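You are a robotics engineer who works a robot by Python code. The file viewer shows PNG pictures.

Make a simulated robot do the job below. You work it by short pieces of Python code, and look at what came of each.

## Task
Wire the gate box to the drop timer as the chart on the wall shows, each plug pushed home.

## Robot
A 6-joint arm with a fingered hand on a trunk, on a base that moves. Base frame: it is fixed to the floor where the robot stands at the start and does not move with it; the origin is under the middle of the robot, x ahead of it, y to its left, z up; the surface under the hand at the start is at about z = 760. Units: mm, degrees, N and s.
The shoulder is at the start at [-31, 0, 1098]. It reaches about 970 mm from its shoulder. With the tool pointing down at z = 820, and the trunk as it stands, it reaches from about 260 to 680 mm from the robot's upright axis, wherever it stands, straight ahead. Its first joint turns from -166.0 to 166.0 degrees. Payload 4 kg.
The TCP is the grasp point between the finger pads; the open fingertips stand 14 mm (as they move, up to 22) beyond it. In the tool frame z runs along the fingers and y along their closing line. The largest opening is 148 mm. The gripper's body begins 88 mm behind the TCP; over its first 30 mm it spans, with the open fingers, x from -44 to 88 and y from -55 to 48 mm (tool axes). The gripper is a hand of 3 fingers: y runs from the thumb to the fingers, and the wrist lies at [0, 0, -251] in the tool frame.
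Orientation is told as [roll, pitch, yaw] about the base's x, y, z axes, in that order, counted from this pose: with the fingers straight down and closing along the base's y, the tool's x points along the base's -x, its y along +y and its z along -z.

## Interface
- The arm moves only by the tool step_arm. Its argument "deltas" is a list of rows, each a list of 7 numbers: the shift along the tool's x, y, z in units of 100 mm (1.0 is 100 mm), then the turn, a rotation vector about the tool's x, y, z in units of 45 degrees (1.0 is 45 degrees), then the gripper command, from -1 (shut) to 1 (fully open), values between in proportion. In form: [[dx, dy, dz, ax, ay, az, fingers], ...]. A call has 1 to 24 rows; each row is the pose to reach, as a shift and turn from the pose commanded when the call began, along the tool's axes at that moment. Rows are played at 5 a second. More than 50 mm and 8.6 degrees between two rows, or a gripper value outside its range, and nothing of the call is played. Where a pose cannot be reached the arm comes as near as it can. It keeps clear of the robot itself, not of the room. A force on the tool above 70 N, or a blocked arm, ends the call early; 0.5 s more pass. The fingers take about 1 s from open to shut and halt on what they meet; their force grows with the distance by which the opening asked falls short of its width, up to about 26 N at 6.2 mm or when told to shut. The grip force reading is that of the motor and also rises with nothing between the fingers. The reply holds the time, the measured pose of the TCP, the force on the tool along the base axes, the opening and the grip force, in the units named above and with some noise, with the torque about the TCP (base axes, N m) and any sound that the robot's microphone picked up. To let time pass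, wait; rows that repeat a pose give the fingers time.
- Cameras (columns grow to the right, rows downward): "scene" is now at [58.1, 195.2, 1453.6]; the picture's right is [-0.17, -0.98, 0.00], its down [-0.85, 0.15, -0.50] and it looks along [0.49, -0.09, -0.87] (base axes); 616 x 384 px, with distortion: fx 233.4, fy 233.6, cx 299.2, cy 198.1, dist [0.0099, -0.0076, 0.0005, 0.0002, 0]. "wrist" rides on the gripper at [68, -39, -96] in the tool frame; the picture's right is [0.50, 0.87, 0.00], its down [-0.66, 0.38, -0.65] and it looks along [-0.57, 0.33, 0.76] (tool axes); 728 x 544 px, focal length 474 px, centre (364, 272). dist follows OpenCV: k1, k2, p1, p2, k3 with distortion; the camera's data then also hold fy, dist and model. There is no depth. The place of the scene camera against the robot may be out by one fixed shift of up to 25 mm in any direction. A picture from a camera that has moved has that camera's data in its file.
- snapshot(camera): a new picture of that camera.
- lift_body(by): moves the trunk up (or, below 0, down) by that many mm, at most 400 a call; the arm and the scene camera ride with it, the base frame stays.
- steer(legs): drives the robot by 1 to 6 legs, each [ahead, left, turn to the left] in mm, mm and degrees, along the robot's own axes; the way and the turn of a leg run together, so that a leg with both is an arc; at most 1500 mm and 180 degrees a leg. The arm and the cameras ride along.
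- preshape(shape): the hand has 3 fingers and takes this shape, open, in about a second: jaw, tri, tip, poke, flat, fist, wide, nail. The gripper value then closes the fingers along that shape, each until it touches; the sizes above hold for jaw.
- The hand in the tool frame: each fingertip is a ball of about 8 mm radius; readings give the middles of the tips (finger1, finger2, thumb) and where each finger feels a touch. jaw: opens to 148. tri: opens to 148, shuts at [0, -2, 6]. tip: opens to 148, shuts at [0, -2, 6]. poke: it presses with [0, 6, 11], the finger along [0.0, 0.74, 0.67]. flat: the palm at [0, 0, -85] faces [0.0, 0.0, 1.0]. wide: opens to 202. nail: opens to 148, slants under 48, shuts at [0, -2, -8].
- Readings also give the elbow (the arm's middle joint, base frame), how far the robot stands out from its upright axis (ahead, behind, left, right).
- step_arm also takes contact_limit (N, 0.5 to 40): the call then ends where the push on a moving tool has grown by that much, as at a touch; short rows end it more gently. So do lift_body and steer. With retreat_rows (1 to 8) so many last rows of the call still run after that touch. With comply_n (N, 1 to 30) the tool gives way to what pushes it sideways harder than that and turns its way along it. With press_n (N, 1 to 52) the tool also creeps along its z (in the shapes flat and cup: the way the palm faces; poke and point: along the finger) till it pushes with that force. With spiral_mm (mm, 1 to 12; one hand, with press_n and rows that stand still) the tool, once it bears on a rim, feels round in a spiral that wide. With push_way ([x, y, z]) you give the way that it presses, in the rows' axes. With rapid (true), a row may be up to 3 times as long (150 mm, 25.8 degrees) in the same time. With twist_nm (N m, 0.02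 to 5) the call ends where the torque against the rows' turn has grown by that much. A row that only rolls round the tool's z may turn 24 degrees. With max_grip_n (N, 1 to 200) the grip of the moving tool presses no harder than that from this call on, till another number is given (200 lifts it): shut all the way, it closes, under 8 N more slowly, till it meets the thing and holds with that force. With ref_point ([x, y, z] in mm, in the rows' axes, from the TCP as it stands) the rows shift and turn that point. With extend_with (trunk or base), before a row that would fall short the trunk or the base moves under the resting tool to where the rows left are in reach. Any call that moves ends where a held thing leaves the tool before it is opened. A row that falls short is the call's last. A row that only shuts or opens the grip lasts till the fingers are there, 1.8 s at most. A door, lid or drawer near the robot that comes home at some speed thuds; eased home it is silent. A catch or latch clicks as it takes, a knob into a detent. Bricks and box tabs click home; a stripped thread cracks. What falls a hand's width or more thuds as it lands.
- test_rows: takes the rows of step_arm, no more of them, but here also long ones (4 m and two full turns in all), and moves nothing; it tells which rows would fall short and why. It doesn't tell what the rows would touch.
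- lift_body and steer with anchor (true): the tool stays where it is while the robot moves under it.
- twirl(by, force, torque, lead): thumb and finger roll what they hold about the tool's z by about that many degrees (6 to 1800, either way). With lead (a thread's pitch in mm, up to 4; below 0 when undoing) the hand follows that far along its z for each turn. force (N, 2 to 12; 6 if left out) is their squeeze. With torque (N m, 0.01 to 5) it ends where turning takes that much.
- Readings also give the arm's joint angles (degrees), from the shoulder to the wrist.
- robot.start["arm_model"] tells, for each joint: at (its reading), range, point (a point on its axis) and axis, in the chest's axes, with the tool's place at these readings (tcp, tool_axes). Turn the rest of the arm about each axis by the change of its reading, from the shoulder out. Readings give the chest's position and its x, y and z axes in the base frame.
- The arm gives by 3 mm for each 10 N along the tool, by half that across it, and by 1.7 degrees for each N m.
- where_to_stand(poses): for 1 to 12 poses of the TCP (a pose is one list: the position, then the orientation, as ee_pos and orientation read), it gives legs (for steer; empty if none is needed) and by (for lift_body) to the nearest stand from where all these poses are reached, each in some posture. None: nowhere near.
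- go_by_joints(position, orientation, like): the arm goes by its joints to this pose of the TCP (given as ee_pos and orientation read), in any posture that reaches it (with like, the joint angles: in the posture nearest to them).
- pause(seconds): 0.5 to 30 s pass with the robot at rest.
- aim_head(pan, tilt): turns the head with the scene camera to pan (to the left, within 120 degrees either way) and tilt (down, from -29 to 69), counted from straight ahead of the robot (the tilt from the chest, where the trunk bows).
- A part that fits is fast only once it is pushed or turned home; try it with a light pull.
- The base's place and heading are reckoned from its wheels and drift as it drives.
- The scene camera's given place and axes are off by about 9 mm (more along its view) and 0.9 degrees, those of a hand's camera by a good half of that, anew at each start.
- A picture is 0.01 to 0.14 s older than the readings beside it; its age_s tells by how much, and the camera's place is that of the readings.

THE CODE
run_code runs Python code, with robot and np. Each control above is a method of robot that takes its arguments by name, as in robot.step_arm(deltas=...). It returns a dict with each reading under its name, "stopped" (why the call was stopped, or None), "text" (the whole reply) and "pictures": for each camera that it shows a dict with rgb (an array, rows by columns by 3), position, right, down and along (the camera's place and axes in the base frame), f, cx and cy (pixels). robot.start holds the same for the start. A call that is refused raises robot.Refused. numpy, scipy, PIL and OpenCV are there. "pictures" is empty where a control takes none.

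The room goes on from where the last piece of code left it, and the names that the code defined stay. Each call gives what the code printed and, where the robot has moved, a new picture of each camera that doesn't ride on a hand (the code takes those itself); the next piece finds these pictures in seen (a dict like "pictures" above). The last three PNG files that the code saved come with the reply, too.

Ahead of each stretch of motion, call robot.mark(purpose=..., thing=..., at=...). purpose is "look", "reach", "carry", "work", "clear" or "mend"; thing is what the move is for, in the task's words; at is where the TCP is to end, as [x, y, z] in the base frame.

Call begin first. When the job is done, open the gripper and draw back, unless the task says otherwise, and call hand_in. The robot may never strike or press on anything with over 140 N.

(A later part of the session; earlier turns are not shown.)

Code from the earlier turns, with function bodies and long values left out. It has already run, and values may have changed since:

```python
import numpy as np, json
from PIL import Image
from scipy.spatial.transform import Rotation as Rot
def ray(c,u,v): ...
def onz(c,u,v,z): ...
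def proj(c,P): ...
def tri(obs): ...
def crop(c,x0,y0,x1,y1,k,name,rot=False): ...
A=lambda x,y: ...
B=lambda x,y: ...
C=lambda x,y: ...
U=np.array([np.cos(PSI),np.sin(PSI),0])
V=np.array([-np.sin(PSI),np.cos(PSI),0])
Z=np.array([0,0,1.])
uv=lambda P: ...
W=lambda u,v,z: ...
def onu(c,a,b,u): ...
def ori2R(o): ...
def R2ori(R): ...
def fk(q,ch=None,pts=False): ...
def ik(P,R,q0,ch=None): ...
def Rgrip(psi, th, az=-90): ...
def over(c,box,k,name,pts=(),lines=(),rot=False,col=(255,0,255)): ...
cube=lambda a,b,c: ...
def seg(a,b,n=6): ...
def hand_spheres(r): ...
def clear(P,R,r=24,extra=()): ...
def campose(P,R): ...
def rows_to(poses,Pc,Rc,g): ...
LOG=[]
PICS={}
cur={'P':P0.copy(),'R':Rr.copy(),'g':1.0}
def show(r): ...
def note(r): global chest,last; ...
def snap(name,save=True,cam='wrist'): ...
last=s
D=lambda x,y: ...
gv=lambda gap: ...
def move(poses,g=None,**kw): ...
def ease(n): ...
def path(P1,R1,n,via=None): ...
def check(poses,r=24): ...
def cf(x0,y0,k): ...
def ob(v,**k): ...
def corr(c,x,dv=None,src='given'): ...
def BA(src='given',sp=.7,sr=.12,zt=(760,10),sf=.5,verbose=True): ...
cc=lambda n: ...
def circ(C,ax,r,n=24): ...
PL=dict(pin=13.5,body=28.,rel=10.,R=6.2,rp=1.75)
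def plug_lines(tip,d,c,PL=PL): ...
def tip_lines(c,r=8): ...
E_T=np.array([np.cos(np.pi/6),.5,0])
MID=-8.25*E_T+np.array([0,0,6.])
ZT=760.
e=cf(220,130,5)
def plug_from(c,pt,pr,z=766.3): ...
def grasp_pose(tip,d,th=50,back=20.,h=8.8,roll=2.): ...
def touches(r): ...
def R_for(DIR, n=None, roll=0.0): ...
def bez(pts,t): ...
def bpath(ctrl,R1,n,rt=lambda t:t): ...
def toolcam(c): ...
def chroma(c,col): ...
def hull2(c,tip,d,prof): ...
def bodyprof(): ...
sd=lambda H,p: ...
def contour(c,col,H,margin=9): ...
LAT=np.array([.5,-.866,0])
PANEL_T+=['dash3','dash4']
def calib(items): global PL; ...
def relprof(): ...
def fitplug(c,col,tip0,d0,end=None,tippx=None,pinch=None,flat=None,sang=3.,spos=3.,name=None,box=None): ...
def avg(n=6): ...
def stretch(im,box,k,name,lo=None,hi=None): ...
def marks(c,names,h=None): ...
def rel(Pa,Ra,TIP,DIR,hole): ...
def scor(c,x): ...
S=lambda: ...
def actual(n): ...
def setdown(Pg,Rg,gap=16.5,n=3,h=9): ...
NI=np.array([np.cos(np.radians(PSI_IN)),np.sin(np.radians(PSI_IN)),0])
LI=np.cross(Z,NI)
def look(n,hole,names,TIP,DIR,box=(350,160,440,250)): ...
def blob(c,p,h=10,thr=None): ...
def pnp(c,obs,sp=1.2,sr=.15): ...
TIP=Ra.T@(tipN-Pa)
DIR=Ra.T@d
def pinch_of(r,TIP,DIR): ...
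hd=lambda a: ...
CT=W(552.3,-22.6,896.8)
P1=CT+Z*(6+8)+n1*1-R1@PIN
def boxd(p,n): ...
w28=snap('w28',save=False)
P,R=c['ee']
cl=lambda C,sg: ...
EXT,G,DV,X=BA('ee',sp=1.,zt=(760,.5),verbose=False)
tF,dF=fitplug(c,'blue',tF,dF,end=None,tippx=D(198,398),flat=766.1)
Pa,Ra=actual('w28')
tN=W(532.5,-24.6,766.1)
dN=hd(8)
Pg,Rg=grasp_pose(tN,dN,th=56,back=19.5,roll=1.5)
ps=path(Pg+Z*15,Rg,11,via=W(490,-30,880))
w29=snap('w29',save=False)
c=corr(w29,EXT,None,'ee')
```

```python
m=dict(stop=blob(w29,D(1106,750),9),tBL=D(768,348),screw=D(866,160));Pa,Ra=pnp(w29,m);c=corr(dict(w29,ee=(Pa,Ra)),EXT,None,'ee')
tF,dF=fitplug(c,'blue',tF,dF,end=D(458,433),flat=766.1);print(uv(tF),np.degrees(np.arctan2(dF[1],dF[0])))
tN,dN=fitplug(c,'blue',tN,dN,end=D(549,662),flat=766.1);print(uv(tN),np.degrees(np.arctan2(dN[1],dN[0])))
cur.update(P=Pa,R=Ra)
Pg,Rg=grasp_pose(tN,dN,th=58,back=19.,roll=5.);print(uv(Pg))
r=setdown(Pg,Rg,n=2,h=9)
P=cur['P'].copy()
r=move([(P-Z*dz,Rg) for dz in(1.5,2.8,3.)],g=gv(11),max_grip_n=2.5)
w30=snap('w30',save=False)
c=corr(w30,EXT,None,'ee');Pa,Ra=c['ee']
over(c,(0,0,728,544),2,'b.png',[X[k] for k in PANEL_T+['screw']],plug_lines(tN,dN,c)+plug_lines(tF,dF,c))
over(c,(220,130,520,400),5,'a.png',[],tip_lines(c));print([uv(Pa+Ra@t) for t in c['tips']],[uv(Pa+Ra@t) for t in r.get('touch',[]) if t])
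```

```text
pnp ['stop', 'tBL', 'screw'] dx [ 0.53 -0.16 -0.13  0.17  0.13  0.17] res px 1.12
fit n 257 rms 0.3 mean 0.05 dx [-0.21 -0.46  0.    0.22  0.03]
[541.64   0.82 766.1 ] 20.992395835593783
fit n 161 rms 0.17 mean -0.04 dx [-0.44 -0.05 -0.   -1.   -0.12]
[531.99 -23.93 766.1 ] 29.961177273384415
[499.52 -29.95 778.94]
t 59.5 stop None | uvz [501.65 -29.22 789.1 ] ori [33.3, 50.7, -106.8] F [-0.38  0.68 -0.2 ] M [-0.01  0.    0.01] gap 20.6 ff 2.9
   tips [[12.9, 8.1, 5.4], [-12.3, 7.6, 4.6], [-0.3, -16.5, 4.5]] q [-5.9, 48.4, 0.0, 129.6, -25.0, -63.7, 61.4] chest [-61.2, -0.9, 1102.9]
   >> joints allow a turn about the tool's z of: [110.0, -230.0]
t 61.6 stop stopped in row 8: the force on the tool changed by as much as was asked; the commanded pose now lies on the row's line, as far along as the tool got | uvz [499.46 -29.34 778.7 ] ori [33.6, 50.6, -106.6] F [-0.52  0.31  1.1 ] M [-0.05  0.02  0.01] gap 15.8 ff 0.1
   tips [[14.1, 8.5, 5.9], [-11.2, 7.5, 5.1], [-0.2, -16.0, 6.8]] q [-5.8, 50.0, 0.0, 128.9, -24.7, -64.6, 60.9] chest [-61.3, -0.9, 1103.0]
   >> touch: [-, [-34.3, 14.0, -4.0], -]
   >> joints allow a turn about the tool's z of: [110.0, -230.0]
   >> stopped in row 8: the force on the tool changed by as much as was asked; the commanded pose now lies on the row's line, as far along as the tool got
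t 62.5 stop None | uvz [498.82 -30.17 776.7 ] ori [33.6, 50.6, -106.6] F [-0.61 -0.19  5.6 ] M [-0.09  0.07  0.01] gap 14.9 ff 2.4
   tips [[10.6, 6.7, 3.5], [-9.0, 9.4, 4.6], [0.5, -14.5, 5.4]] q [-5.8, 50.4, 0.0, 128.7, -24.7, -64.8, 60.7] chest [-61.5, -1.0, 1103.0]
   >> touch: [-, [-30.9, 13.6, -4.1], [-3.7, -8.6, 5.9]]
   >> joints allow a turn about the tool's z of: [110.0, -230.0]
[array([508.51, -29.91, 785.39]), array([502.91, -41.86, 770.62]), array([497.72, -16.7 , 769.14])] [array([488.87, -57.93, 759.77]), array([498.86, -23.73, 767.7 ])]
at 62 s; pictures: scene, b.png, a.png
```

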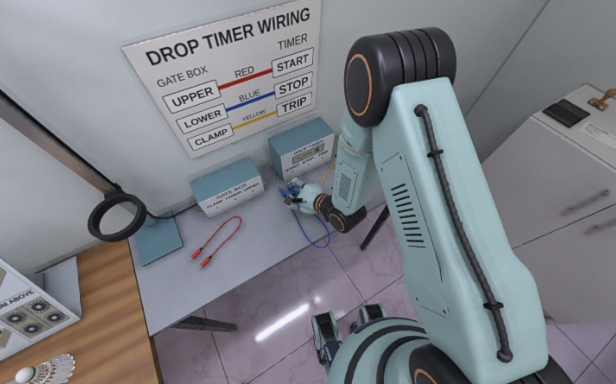

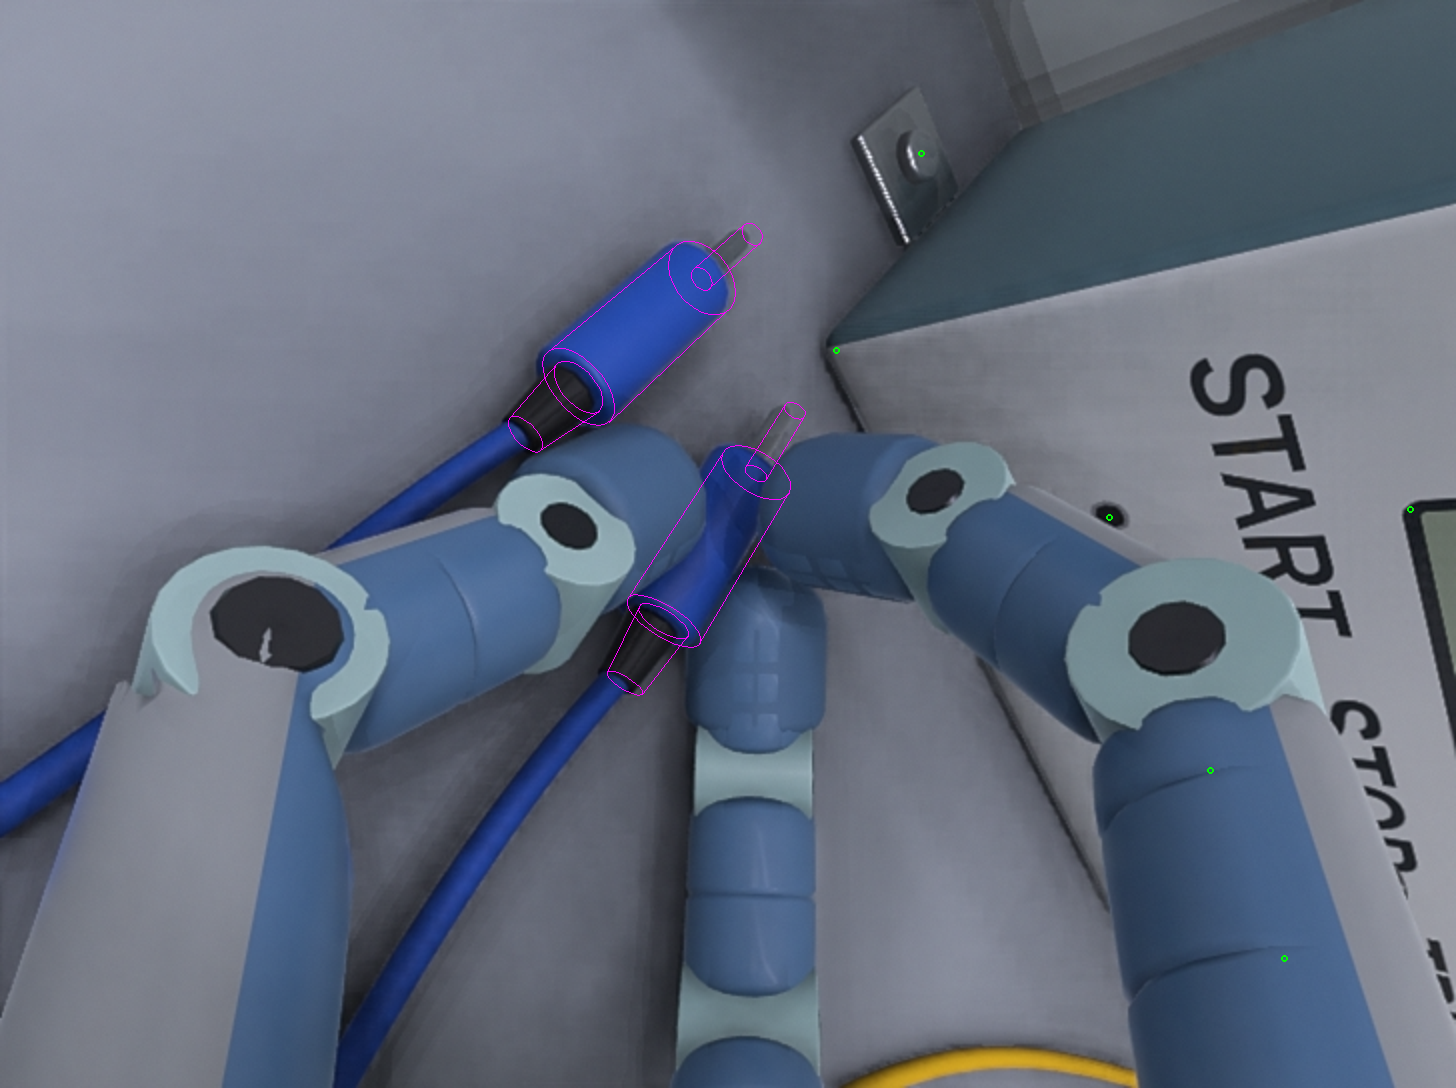

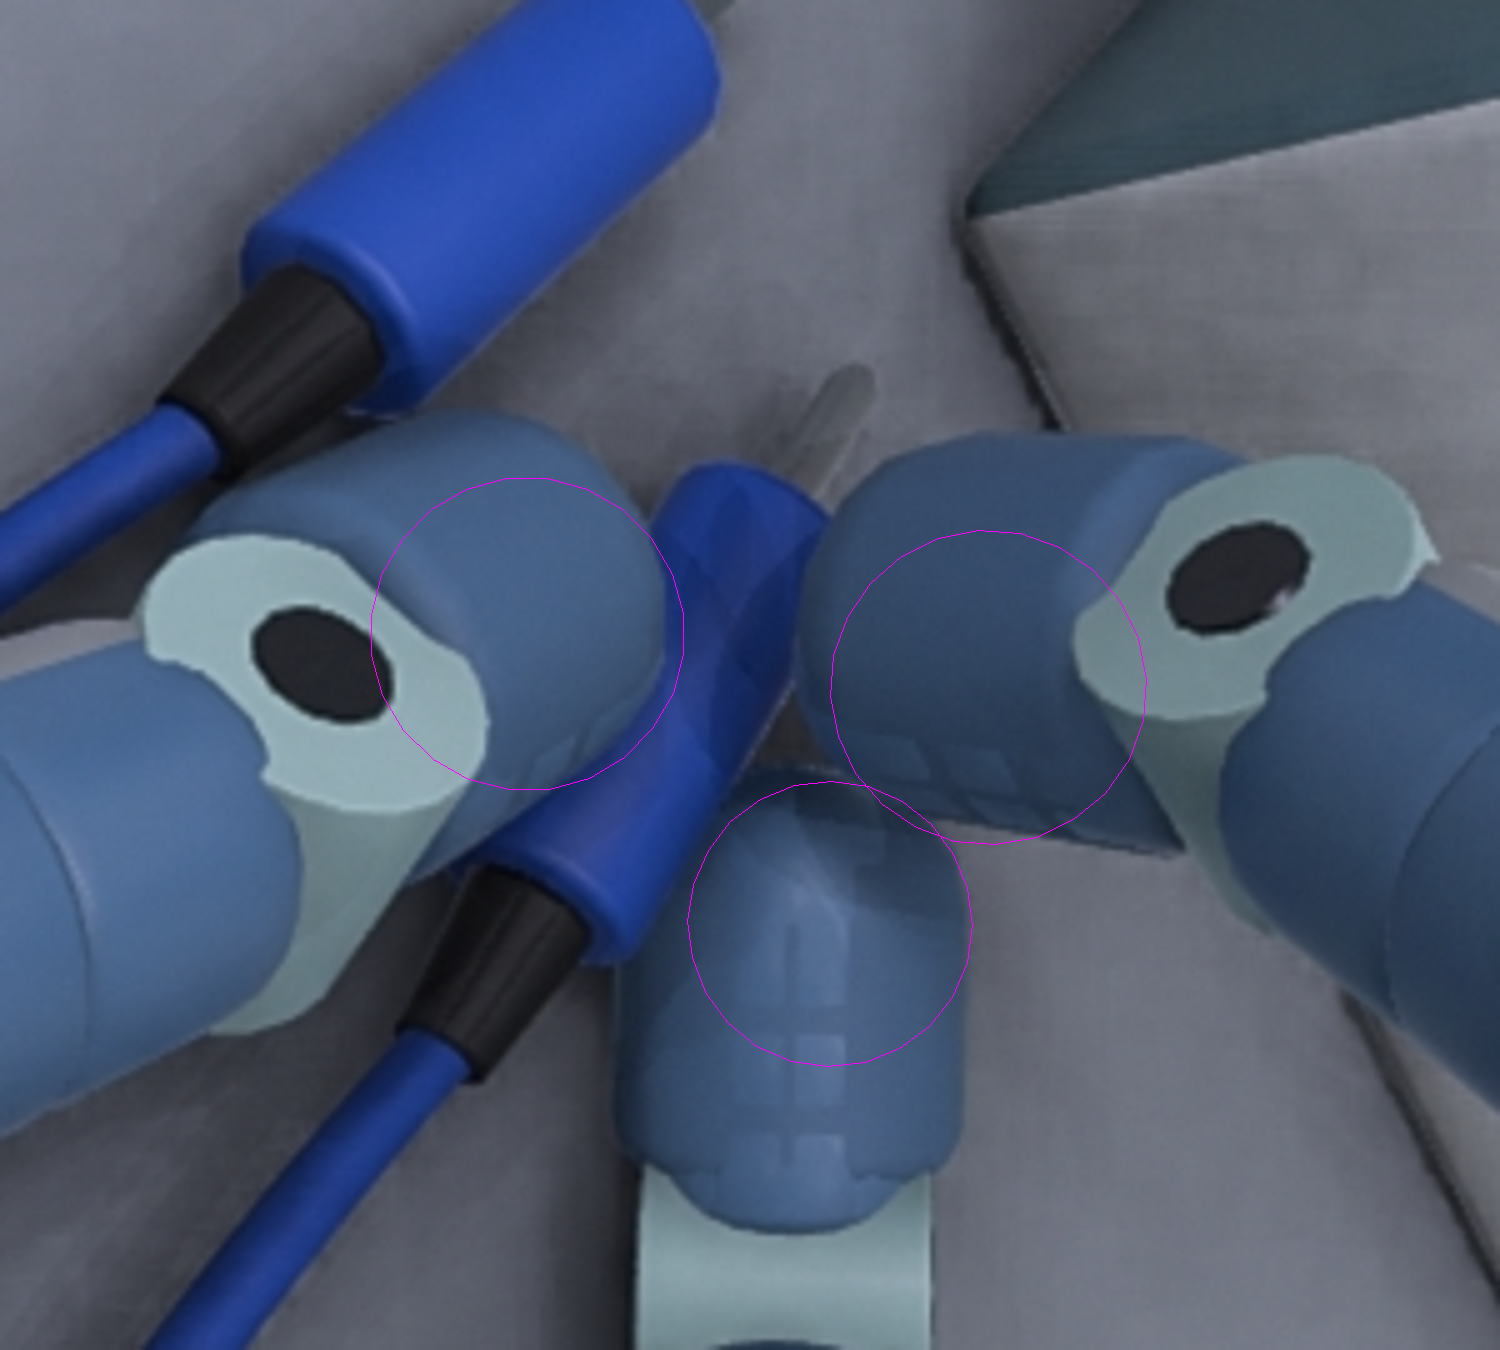

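```python
import inspect
c=snap('w31');s=snap('s31',cam='scene');print(last['text'])
print(PL, MID, LAT, E_T, ZT)
```

```text
time: 62.5
ee_pos: [476.5, 150.6, 776.7]
orientation: [33.6, 50.6, -106.6]
contact_force: [-0.5, -0.4, 5.6]
moment: [-0.11, 0.03, 0.01]
finger_gap: 14.9
finger_force: 2.4
shape: jaw
fingertips: [[10.6, 6.7, 3.5], [-9.0, 9.4, 4.6], [0.5, -14.5, 5.4]]
touch: [-, [-30.9, 13.6, -4.1], [-3.7, -8.6, 5.9]]
joint angles: [-5.8, 50.4, 0.0, 128.7, -24.7, -64.8, 60.7]
elbow: [308.4, 31.6, 1255.0]
joints allow a turn about the tool's z of: [110.0, -230.0]
trunk travel left (down, up): [-250.0, 67.0]
robot x, y, heading: [-2.1, 0.6, 0.2]
stands out: [500.0, 293.0, 344.0, 260.0]
chest position: [-61.5, -1.0, 1103.0]
chest axes: [[0.9881, 0.0, -0.1539], [0.0, 1.0, 0.0001], [0.1539, -0.0001, 0.9881]]
head pan, tilt: [-10.0, 60.0]
{'pin': np.float64(13.286433738847709), 'body': np.float64(27.287635608341017), 'rel': np.float64(9.96329984846787), 'R': np.float64(5.650125481102264), 'rp': 1.75} [-7.14 -4.12  6.  ] [ 0.5  -0.87  0.  ] [0.87 0.5  0.  ] 760.0
at 62 s; pictures: w31.png, s31.png
```

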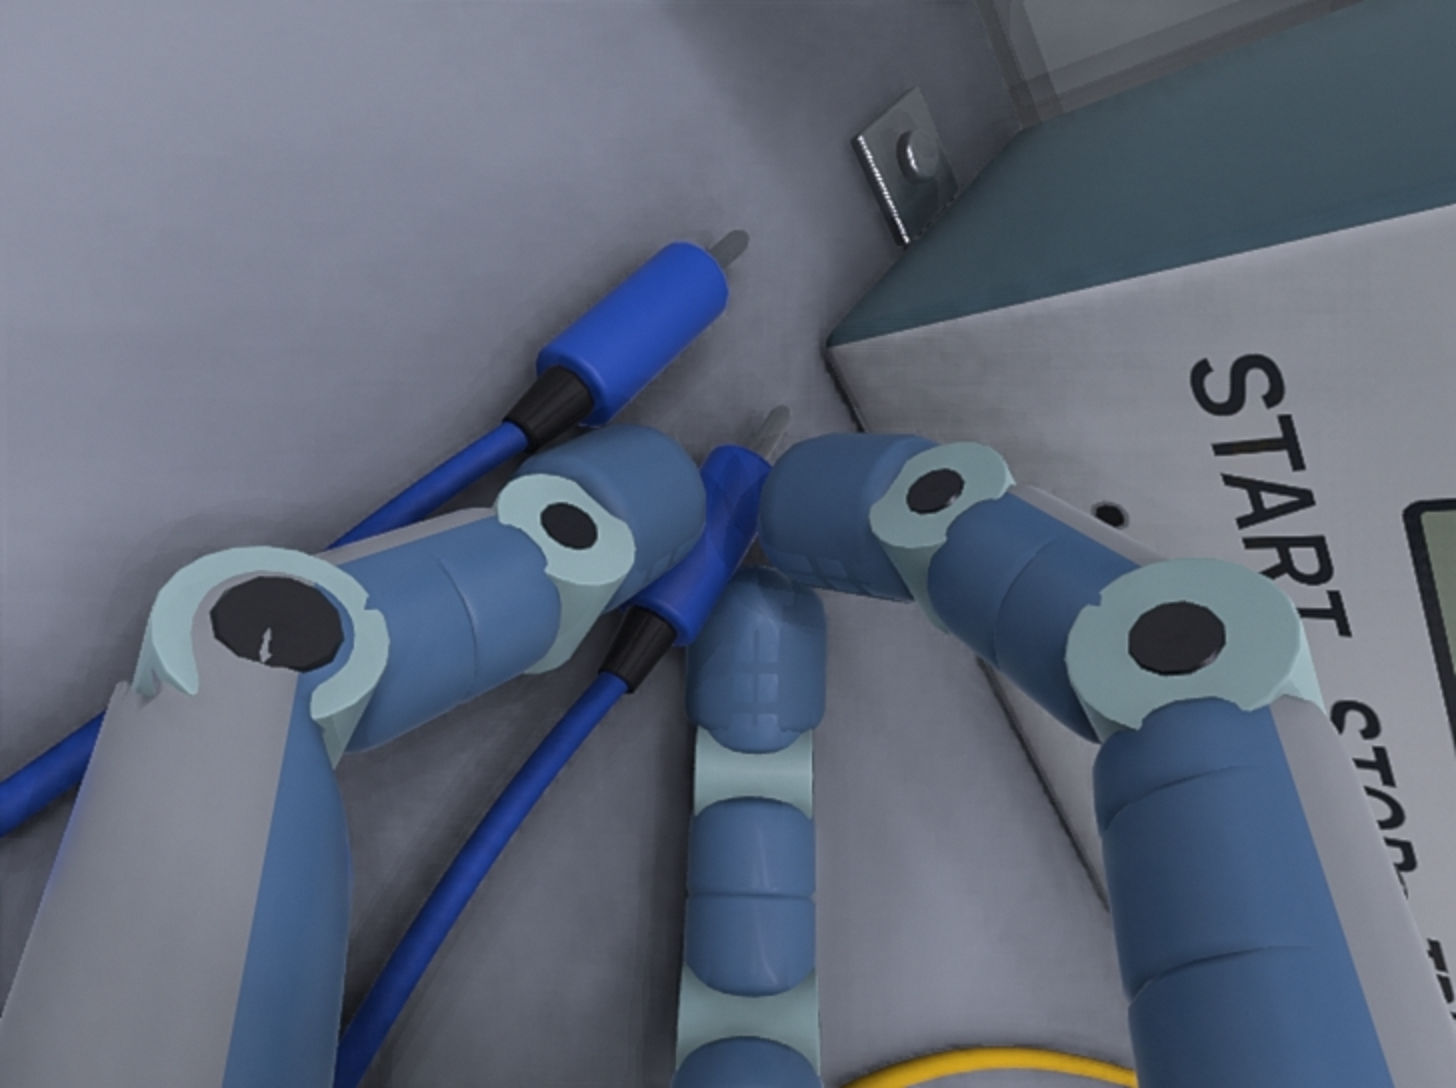

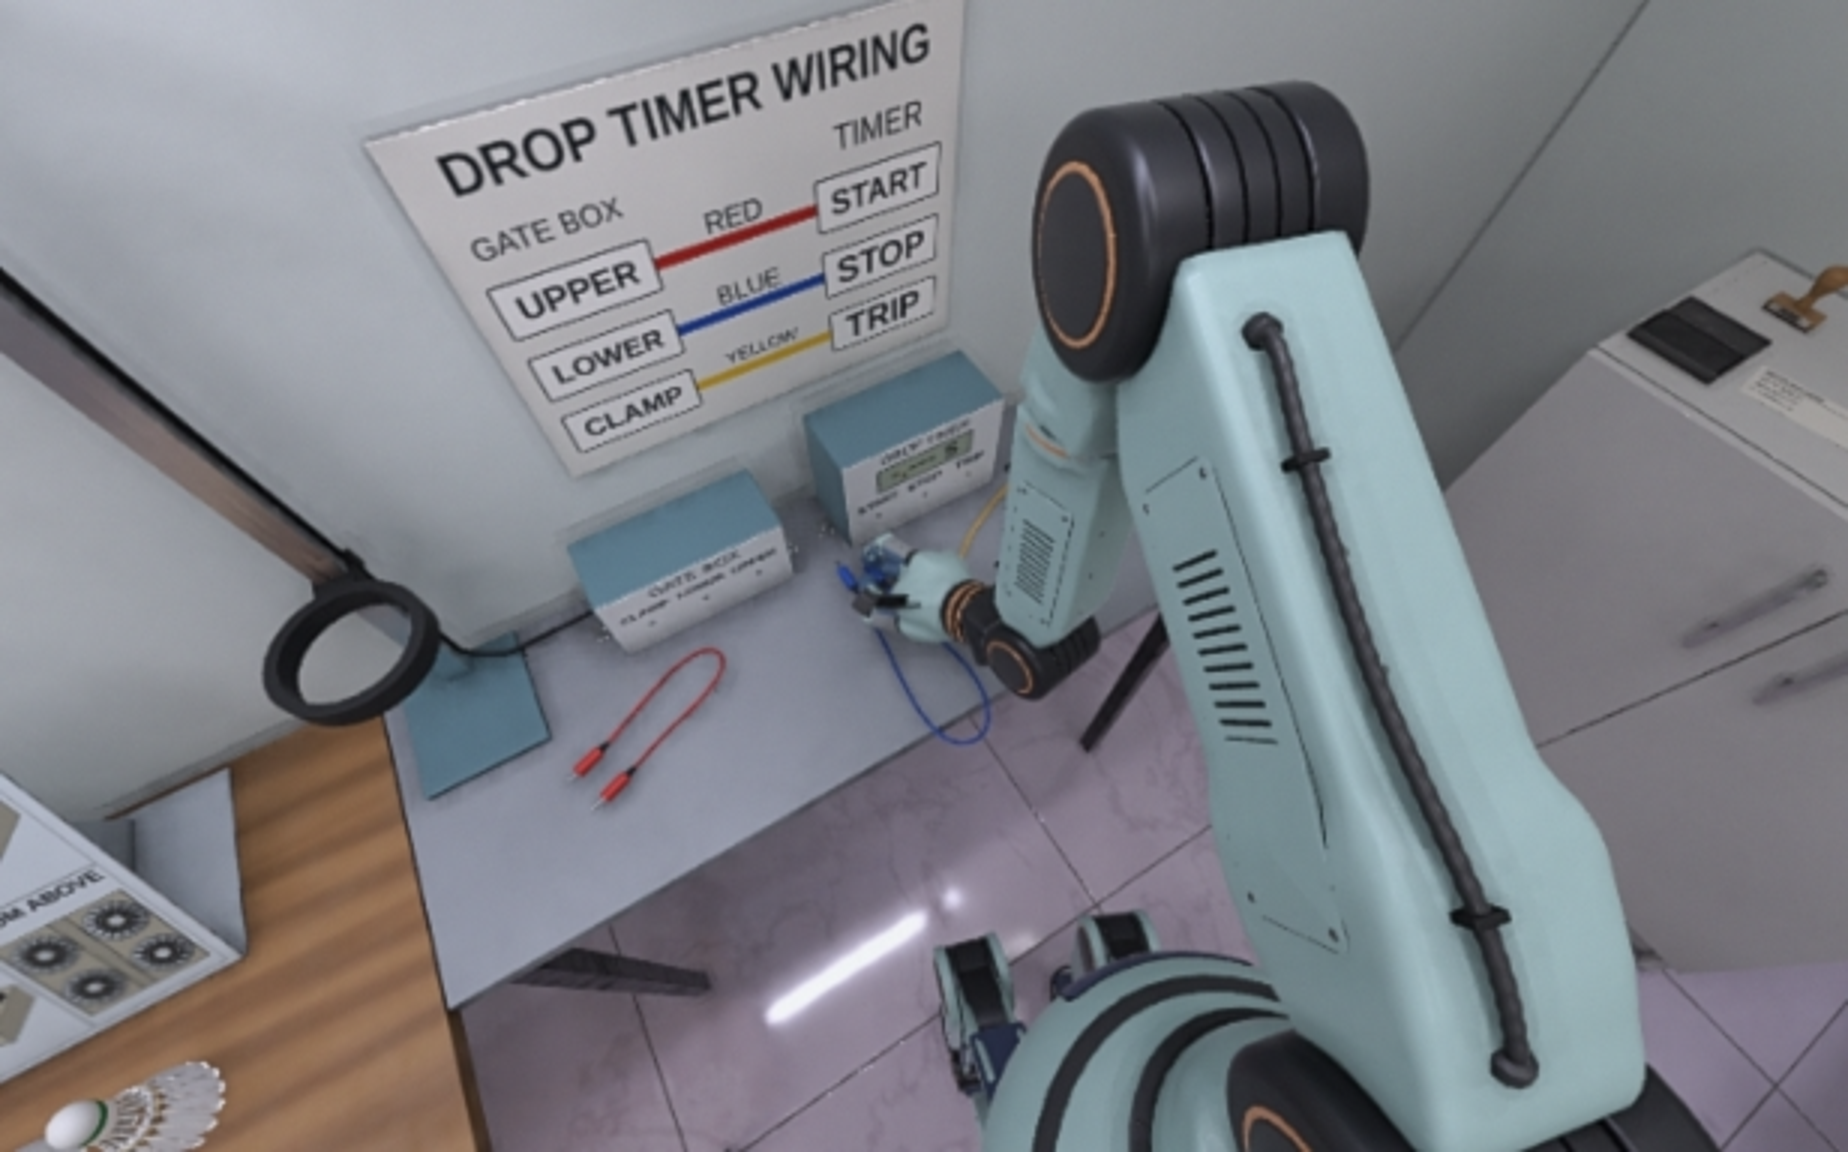

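```python
np.set_printoptions(precision=1,suppress=True,linewidth=200)
for i,r in enumerate(LOG):
    P=np.array(r['ee_pos']);R=ori2R(r['orientation']);T=np.array(r['fingertips'])
    th=np.degrees(np.arccos(-R[2,2]));az=np.degrees(np.arctan2(R[2,1],R[2,0]))
    s=f"{i} t{r['time']} uv{uv(P)} th{th:.0f} az{az:.0f} F{np.array(r['contact_force'])} gap{r['finger_gap']} gf{r['finger_force']} tipz{(P+T@R.T)[:,2]} r{np.hypot(T[:,0],T[:,1])}"
    for k,t in enumerate(r['touch']):
        if t is not None and not isinstance(t,str):
            t=np.array(t);d=R@(t-T[k]);s+=f" |f{k} d{np.array([d@U,d@V,d[2]])} n{np.linalg.norm(d):.1f}"
    print(s, str(r['stopped'])[:25])
```

```text
Traceback (most recent call last):
  File "code57", line 6, in <module>
    for k,t in enumerate(r['touch']):
                         ~^^^^^^^^^
KeyError: 'touch'
at 62 s; pictures: none, as the robot has not moved
```

```python
for i,r in enumerate(LOG):
    P=np.array(r['ee_pos']);R=ori2R(r['orientation']);T=np.array(r['fingertips'])
    th=np.degrees(np.arccos(-R[2,2]));az=np.degrees(np.arctan2(R[2,1],R[2,0]))
    s=f"{i} t{r['time']} uv{uv(P)} th{th:.0f} az{az:.0f} F{np.array(r['contact_force'])} gap{r['finger_gap']} gf{r['finger_force']} tipz{(P+T@R.T)[:,2]} r{np.hypot(T[:,0],T[:,1])}"
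    for k,t in enumerate(r.get('touch',[])):
        if t is not None and not isinstance(t,str):
            t=np.array(t);d=R@(t-T[k]);s+=f" |f{k} d{np.array([d@U,d@V,d[2]])} n{np.linalg.norm(d):.1f}"
    print(s, str(r['stopped'])[:25])
print(robot.start.keys());print(robot.start['text'])
```

```text
0 t2.4 uv[454.4  43.9 904.7] th38 az30 F[ 0.   0.4 -0.4] gap148.0 gf0.0 tipz[950.4 874.8 875.2] r[81.9 81.9 81.8] None
1 t5.7 uv[435.9  21.6 830.4] th50 az30 F[-0.4 -0.1  0.1] gap35.4 gf0.0 tipz[844.6 819.7 818.2] r[22.3 21.5 22.9] None
2 t7.0 uv[428.   17.2 794.9] th50 az30 F[-0.6 -0.2 -0.2] gap30.5 gf0.1 tipz[808.3 782.2 782.1] r[22.9 22.9 23.4] None
3 t8.8 uv[429.7  17.7 780.7] th50 az30 F[-0.8 -0.3  1.5] gap24.8 gf0.1 tipz[793.  768.8 768.9] r[20.2 20.7 19.8] |f2 d[-2.  -3.7 -8.8] n9.8 stopped in row 7: the for
4 t10.9 uv[429.3  18.4 779.8] th50 az30 F[0.5 0.7 1.9] gap5.0 gf20.3 tipz[781.4 776.2 773.2] r[4.7 8.7 7.7] None
5 t11.7 uv[429.3  18.2 779.7] th50 az30 F[-0.5  0.   3. ] gap3.2 gf6.4 tipz[780.2 775.1 773. ] r[5.3 8.5 9.7] |f2 d[-3.9 -1.5 -0.9] n4.3 None
6 t13.7 uv[428.8  17.8 784.1] th50 az30 F[ 0.6  0.2 -0.7] gap27.0 gf0.1 tipz[795.6 772.3 772.7] r[20.1 20.5 21.1] None
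7 t15.4 uv[429.6  17.  781. ] th50 az30 F[ 0.3 -1.   1.9] gap25.9 gf0.1 tipz[792.5 769.2 769.1] r[20.1 20.5 20. ] |f2 d[-1.1 -4.4 -9.2] n10.2 stopped in row 6: the for
8 t16.9 uv[431.1  18.4 780.3] th50 az30 F[ 0.  -0.1  4.7] gap14.5 gf12.5 tipz[783.9 779.2 774.5] r[5.3 7.2 9.4] None
9 t18.0 uv[431.1  17.  781.5] th50 az30 F[-0.4  0.1  0.2] gap25.1 gf0.0 tipz[793.8 770.5 770.3] r[20.5 19.8 19.3] None
10 t20.1 uv[431.6  14.6 779.9] th50 az27 F[-0.4 -0.1  1.4] gap19.9 gf0.1 tipz[789.2 769.5 769.9] r[16.6 17.4 18.1] |f2 d[ -1.6  -3.3 -10.5] n11.1 stopped in row 7: the for
11 t21.1 uv[431.7  14.6 779.7] th50 az27 F[-0.3  0.3  0.6] gap16.3 gf1.9 tipz[785.9 772.1 771.4] r[11.3 13.4 15. ] |f1 d[ 6.4 -0.2 -3.1] n7.1 |f2 d[-7.3  0.4 -1.9] n7.6 None
12 t22.5 uv[433.6  14.3 787.4] th50 az27 F[0.  0.  0.2] gap15.4 gf0.0 tipz[795.5 777.2 778.3] r[15.8 16.4 15.9] stopped in row 5: the hel
13 t24.8 uv[431.8  15.9 779. ] th58 az28 F[-0.2 -0.3  0.3] gap15.4 gf0.1 tipz[789.  768.5 769.8] r[15.8 15.8 15.9] |f1 d[-1.9  0.  -7.4] n7.7 |f2 d[-1.2 -5.8 -9.7] n11.4 stopped in row 8: the for
14 t25.6 uv[434.3  16.4 777.4] th58 az28 F[0.  0.8 2.3] gap14.7 gf2.1 tipz[783.8 769.9 769.6] r[10.6 13.7 14.1] |f1 d[ 6.7  1.1 -2.2] n7.2 |f2 d[-4.  -2.5 -5.1] n6.9 None
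15 t27.2 uv[433.3  15.1 802.1] th58 az28 F[-0.1 -0.4  0.6] gap14.6 gf2.6 tipz[808.5 793.5 794.3] r[10.6 13.7 14.1] |f1 d[ 6.   0.5 -1.5] n6.2 |f2 d[-5.8  0.6 -2.1] n6.2 None
16 t31.6 uv[ 499.4 -126.4  806.2] th58 az30 F[-0.4  0.4  0.4] gap13.5 gf2.2 tipz[813.2 798.9 798. ] r[10.8 12.9 14.1] |f1 d[-0.6  5.9 -2.5] n6.4 |f2 d[ 0.9 -6.3 -3. ] n7.0 None
17 t32.9 uv[ 513.6 -122.6  809.6] th55 az32 F[ 0.5 -0.5  0.1] gap13.5 gf2.4 tipz[816.1 801.6 801.1] r[10.8 14.  14.1] |f1 d[ 1.6  6.9 -2.5] n7.5 |f2 d[ 0.  -5.3 -2.3] n5.8 None
18 t34.7 uv[ 520.  -124.   806.5] th55 az32 F[0.6 0.2 0.9] gap11.4 gf2.4 tipz[813.  800.5 799.1] r[10.8  9.5 11.7] stopped in row 6: the hel
19 t36.1 uv[ 504.6 -109.6  795.3] th60 az28 F[0.  0.3 1.2] gap29.4 gf0.0 tipz[812.7 781.8 783.6] r[23.8 23.3 22.9] None
20 t37.4 uv[ 516.4 -119.7  790.1] th60 az28 F[0.3 0.2 0.4] gap16.2 gf0.0 tipz[800.9 780.  780.8] r[16.1 16.5 16. ] None
21 t39.5 uv[ 517.3 -118.5  779.1] th60 az28 F[ 0.  -0.3  1.9] gap16.6 gf0.1 tipz[789.9 769.7 769.8] r[16.1 16.1 16. ] stopped in row 8: the for
22 t40.5 uv[ 515.9 -119.   778.6] th60 az28 F[0.3 0.8 0.8] gap12.3 gf3.7 tipz[783.9 771.9 769.6] r[ 8.5 12.7 14.2] |f1 d[ 0.8  5.9 -2.1] n6.3 |f2 d[-0.8 -5.8 -0.5] n5.9 None
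23 t42.4 uv[ 515.6 -123.9  807.9] th60 az31 F[ 0.1 -0.3 -0.4] gap12.2 gf3.6 tipz[813.3 801.7 798.5] r[ 8.5 12.7 14.2] |f1 d[-0.4  6.5 -3.4] n7.3 |f2 d[-0.2 -5.9 -0.5] n6.0 None
24 t43.5 uv[ 519.5 -125.5  808.2] th60 az31 F[-0.2  0.7 -0.3] gap11.6 gf3.8 tipz[813.6 803.1 800.3] r[ 8.5  9.4 12. ] stopped in row 3: the for
25 t45.0 uv[ 507.5 -113.9  796.1] th60 az29 F[0.3 0.  0.1] gap27.4 gf0.1 tipz[811.7 783.1 783.7] r[21.5 22.1 22.4] None
26 t46.1 uv[ 514.1 -123.8  788.8] th60 az29 F[-0.2  0.1  0.4] gap17.5 gf0.0 tipz[799.1 779.9 778.8] r[14.6 15.  16.1] None
27 t48.1 uv[ 512.9 -124.1  780.5] th60 az29 F[0.9 0.  2.8] gap16.9 gf0.0 tipz[791.  772.  770.5] r[15.7 15.8 16.1] stopped in row 7: the for
28 t48.9 uv[ 513.4 -124.5  778.1] th60 az29 F[-0.6 -0.2  3.5] gap14.1 gf2.7 tipz[785.6 773.3 769.4] r[10.8 11.2 14.1] |f1 d[ 1.1  4.6 -3.6] n6.0 |f2 d[-0.3 -6.6 -1.3] n6.8 None
29 t50.1 uv[ 514.8 -123.4  781.8] th52 az28 F[0.2 0.6 0.1] gap16.8 gf0.0 tipz[790.4 770.7 771.6] r[15.7 17.3 16.7] None
30 t51.7 uv[ 515.3 -123.1  779.9] th52 az28 F[-0.5 -0.8  1.4] gap16.4 gf0.0 tipz[788.5 769.4 769.7] r[15.7 16.3 16.7] stopped in row 4: the for
31 t52.7 uv[ 514.1 -124.1  777. ] th52 az28 F[0.1 0.1 1.4] gap13.6 gf2.1 tipz[784.  769.9 769.3] r[11.9 12.1 14.3] |f1 d[ 0.   5.3 -2.5] n5.9 |f2 d[-0.7 -6.8 -3.7] n7.8 None
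32 t56.1 uv[522.4 -26.7 924.1] th52 az30 F[ 0.6 -0.4 -0.5] gap11.6 gf2.5 tipz[929.1 917.7 915.8] r[10.4 10.7 12.5] stopped in row 15: the he
33 t58.7 uv[498.8 -30.4 792.4] th56 az28 F[ 0.1  0.1 -0.1] gap24.1 gf0.0 tipz[805.3 780.3 780.5] r[19.5 19.9 20.9] None
34 t59.5 uv[501.6 -29.2 789.1] th58 az24 F[-0.6  0.5 -0.2] gap20.6 gf2.9 tipz[799.  779.8 780.7] r[15.2 14.5 16.5] None
35 t61.6 uv[499.5 -29.3 778.7] th58 az24 F[-0.6  0.1  1.1] gap15.8 gf0.1 tipz[789.5 770.  769.3] r[16.5 13.5 16. ] |f1 d[-13.9 -18.7 -10.8] n25.7 stopped in row 8: the for
36 t62.5 uv[498.8 -30.2 776.7] th58 az24 F[-0.5 -0.4  5.6] gap14.9 gf2.4 tipz[785.4 770.6 769.1] r[12.5 13.  14.5] |f1 d[-14.  -16.1 -10.8] n23.9 |f2 d[ 1.1 -7.  -1.4] n7.3 None
dict_keys(['stopped', 'text', 'time', 'ee_pos', 'orientation', 'contact_force', 'moment', 'finger_gap', 'finger_force', 'shape', 'fingertips', 'joint angles', 'elbow', 'trunk travel left (down, up)', 'robot x, y, heading', 'stands out', 'chest position', 'chest axes', 'head pan, tilt', 'pictures', 'arm_model'])
time: 0.0
ee_pos: [312.1, 254.2, 1102.9]
orientation: [0.0, 0.0, 0.0]
contact_force: [0.4, 0.1, 0.2]
moment: [-0.02, 0.0, 0.01]
finger_gap: 148.0
finger_force: 0.1
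shape: jaw
fingertips: [[70.9, 41.0, 5.7], [-70.9, 40.9, 6.0], [0.4, -81.8, 5.9]]
joint angles: [-40.5, 2.0, 0.0, 105.5, -6.3, 65.8, -47.3]
elbow: [64.0, 33.1, 1463.2]
trunk travel left (down, up): [-250.0, 67.0]
robot x, y, heading: [-2.1, 0.6, 0.2]
stands out: [394.0, 293.0, 344.0, 260.0]
chest position: [-61.2, -0.9, 1103.0]
chest axes: [[0.988, 0.0, -0.1542], [0.0, 1.0, 0.0], [0.1542, 0.0, 0.988]]
head pan, tilt: [-10.0, 60.0]
at 62 s; pictures: none, as the robot has not moved
```

```python
np.set_printoptions(precision=2,suppress=True,linewidth=200)
c=PICS['w31']
obs={'start':blob(c,D(1108,516),10),'tBL':D(830,346)}
Pa,Ra=pnp(c,obs)
k=corr(dict(c,ee=(Pa,Ra)),EXT,None,'ee')
t0,d0=plug_from(k,D(780,410),D(618,680))
tN2,dN2=fitplug(k,'blue',t0,d0,end=D(617,682),tippx=D(782,410),flat=766.1,name='a.png')
t0,d0=plug_from(k,D(742,236),D(514,432))
tF2,dF2=fitplug(k,'blue',t0,d0,end=D(514,433),tippx=D(742,236),flat=766.1,name='b.png')
print(uv(tN2),np.degrees(np.arctan2(dN2[1],dN2[0])),uv(tF2),np.degrees(np.arctan2(dF2[1],dF2[0])))
T=np.array(last['fingertips']);print([uv(Pa+Ra@t) for t in T], uv(Pa))
```

```text
pnp ['start', 'tBL'] dx [ 2.48 -0.98 -1.21  0.14 -0.01 -0.11] res px 0.51
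plug [529.98 -23.1  766.3 ] heading 31.2 len 47.9
fit n 141 rms 0.47 mean -0.18 dx [ 0.33 -0.2  -0.2   0.71  0.12]
plug [540.22   0.13 766.3 ] heading 20.5 len 48.9
fit n 280 rms 0.25 mean -0.23 dx [ 0.43 -0.31 -0.2  -0.53 -0.06]
[531.82 -23.52 766.08] 30.48679528212301 [541.56  -0.02 766.08] 21.078135840008965
[array([510.47, -31.75, 784.19]), array([504.86, -43.66, 769.38]), array([499.72, -18.49, 767.95])] [500.79 -31.97 775.49]
at 62 s; pictures: a.png, b.png
```

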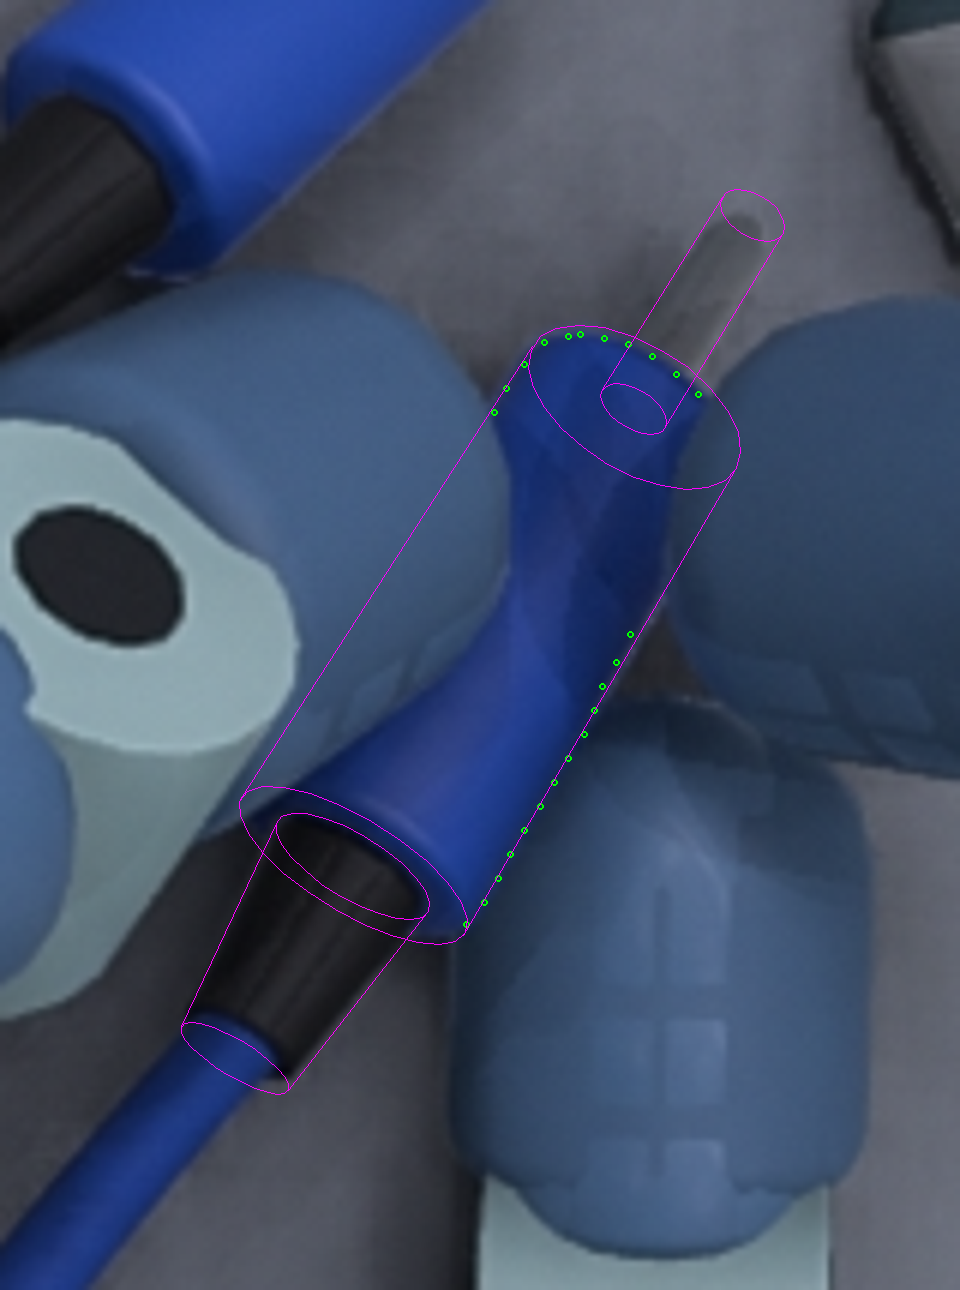

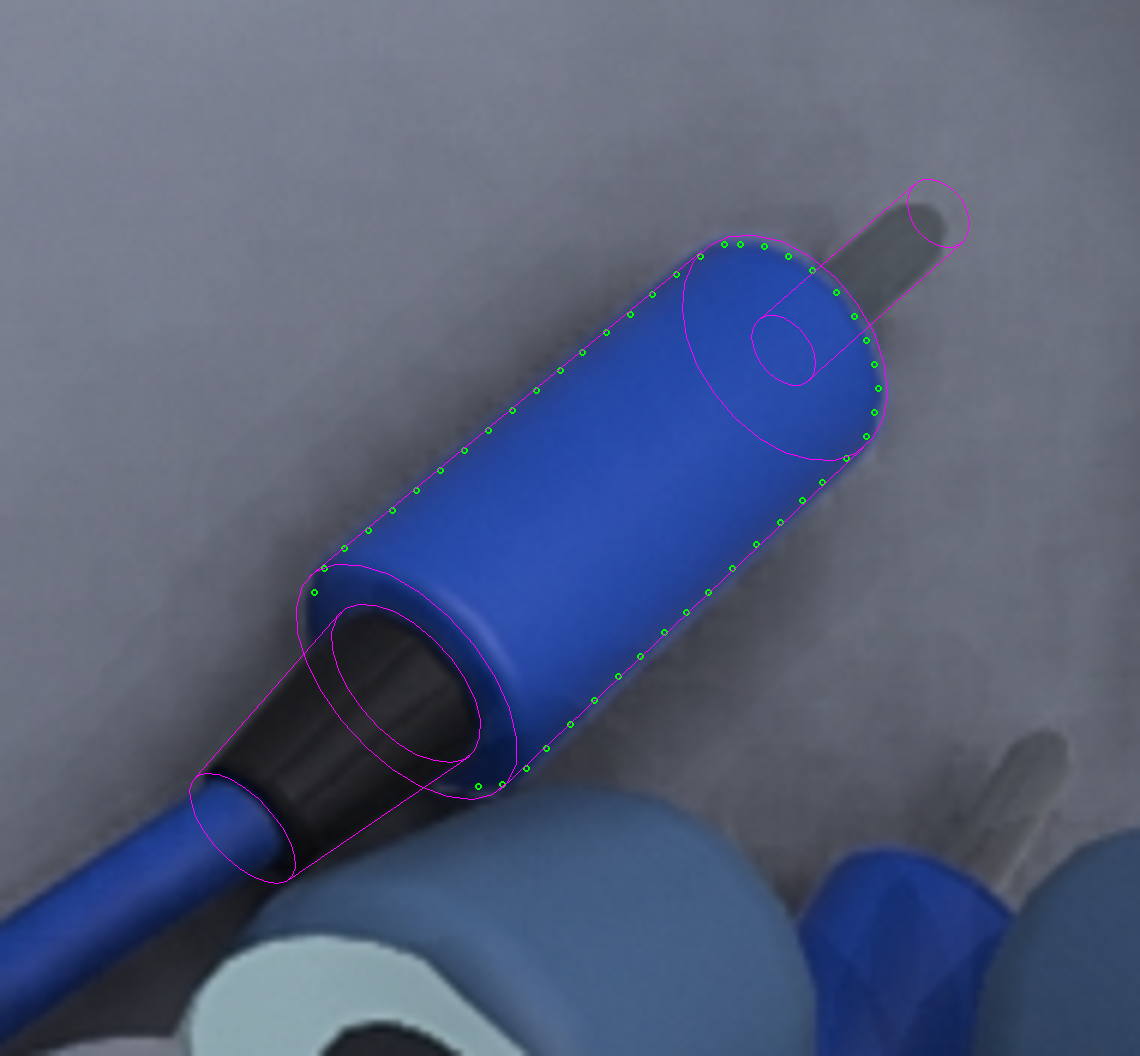

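```python
Q=tN2-dN2*30.3;Qt=Ra.T@(Q-Pa);DIR=Ra.T@dN2
print('Qt',Qt,'DIR',DIR)
cur.update(P=Pa-Z*1.0,R=Ra)
psiF=np.degrees(np.arctan2(dF2[1],dF2[0]))
# keep the hand's yaw offset to the plug, lean a little more and take out the roll
R1=Rot.from_rotvec(Z*np.radians(psiF-30.49)).as_matrix()@Ra
lf=np.cross(Z,dF2)
R1=Rot.from_rotvec(-lf*np.radians(3)).as_matrix()@Rot.from_rotvec(dF2*np.radians(-4)).as_matrix()@R1
print('th',np.degrees(np.arccos(-R1[2,2])),'az',np.degrees(np.arctan2(R1[2,1],R1[2,0])),'dir',R1@DIR)
QF=tF2-dF2*27;QF[2]=766+12+7.5
P1=QF-R1@Qt
ps=bpath([cur['P']+Z*20,cur['P']+Z*21+(P1-cur['P'])*np.array([.3,.3,0]),P1],R1,8,rt=lambda t:(t-.2)/.8)
for p,R in ps: print(uv(p+R@Qt))
robot.mark(purpose='carry',thing='blue plug, onto its partner to seat the grip',at=P1.round(1).tolist())
r=move(ps,g=gv(11),max_grip_n=2.5)
c=snap('w32')
```

```text
Qt [-5.1  -5.76  6.5 ] DIR [0.46 0.25 0.85]
th 61.10360439005184 az 29.00706993498555 dir [0.93 0.36 0.05]
[502.01 -28.32 769.84]
[502.38 -27.4  775.09]
[503.43 -25.4  779.71]
[505.1  -21.86 782.98]
[507.34 -16.85 784.79]
[509.93 -10.92 785.48]
[512.47  -4.99 785.59]
[514.56  -0.06 785.5 ]
t 64.4 stop None | uvz [512.27  -1.27 796.1 ] ori [41.2, 50.1, -110.3] F [ 0.08 -0.35 -0.3 ] M [ 0.03 -0.    0.01] gap 13.8 ff 1.8
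   tips [[10.6, 6.7, 3.5], [-11.1, 7.3, 4.7], [-0.4, -13.9, 6.0]] q [-17.4, 49.4, 0.0, 131.1, -2.2, -69.8, 57.7] chest [-61.3, -0.6, 1102.9]
   >> touch: [-, [-10.5, 0.7, 5.8], [-5.1, -8.5, 5.9]]
   >> joints allow a turn about the tool's z of: [110.0, -230.0]
at 65 s; pictures: scene, w32.png
```

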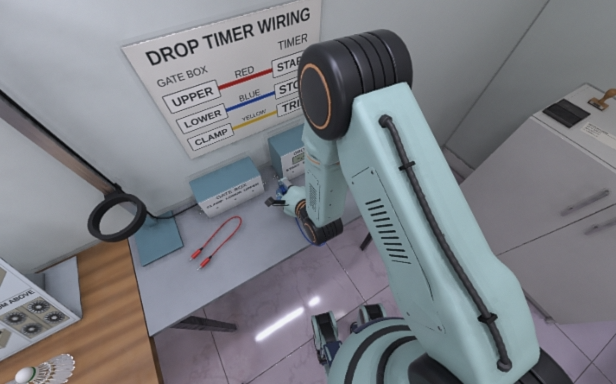

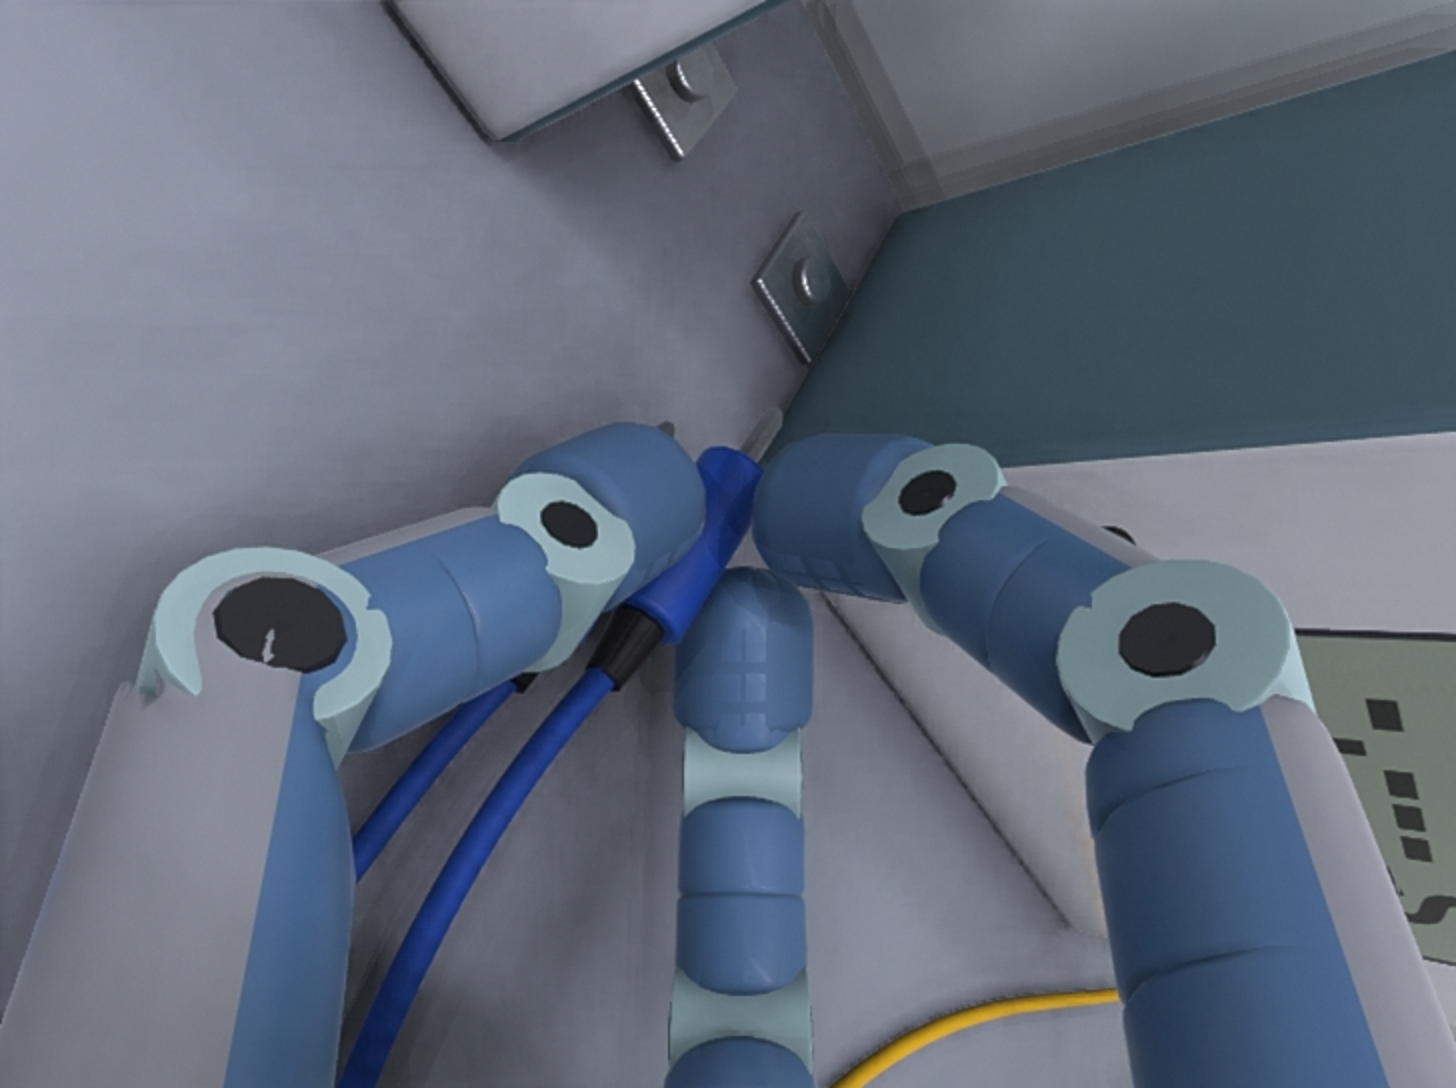

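```python
c=PICS['w32']
obs={'screw':D(812,284),'gBR':D(497,141)}
k0=corr(c,EXT,None,'ee');print({n:proj(k0,X[n])*2 for n in['screw','gBR','tBL','dash1','dash2','dash3','dash4','dot']})
m=marks(c,['dot','dash1','dash2','dash3'])
print({n:p*2 for n,p in m.items()})
Pa,Ra=pnp(c,{'screw':obs['screw']})
k=corr(dict(c,ee=(Pa,Ra)),EXT,None,'ee')
tF3,dF3=plug_from(k,D(668,428),D(514,682));print(uv(tF3),uv(tF2))
tn=Pa+Ra@(Qt+DIR*30.3);dn=Ra@DIR
T=np.array(last['fingertips']);print('tips',[uv(Pa+Ra@t) for t in T])
tn,dn=fitplug(k,'blue',tn,dn,end=D(601,677),tippx=D(775,413),pinch=(np.cross(Z,dn),(Pa+Ra@Qt)@np.cross(Z,dn),.3),name='a.png')
print('N',uv(tn),uv(tn-dn*30.3),dn,np.degrees(np.arctan2(dn[1],dn[0])))
over(k,(220,170,440,380),6,'b.png',[],plug_lines(tF2,dF2,k)+plug_lines(tn,dn,k))
```

```text
{'screw': array([811.69, 285.95]), 'gBR': array([504.24, 146.54]), 'tBL': array([755.68, 497.93]), 'dash1': array([1382.87,  722.88]), 'dash2': array([1399.71,  791.41]), 'dash3': array([1407.82,  824.51]), 'dash4': array([1415.38,  855.29]), 'dot': array([1345.08,  754.01])}
{'dot': array([1349.81,  745.85]), 'dash1': array([1383.65,  714.07]), 'dash2': array([1400.25,  783.52])}
pnp ['screw'] dx [-0.11 -0.44 -0.05 -0.    0.   -0.01] res px 0.02
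plug [541.31   2.68 766.3 ] heading 22.5 len 48.6
[542.48   2.71 766.3 ] [541.56  -0.02 766.08]
tips [array([521.12,  -2.4 , 805.32]), array([513.12, -13.39, 788.35]), array([513.88,  10.34, 786.97])]
fit n 135 rms 0.64 mean -0.01 dx [ 0.37  0.09 -2.2   1.82  1.28]
N [544.86  -0.16 785.39] [514.59   0.83 784.33] [0.94 0.33 0.04] 19.127649742125293
at 65 s; pictures: a.png, b.png
```

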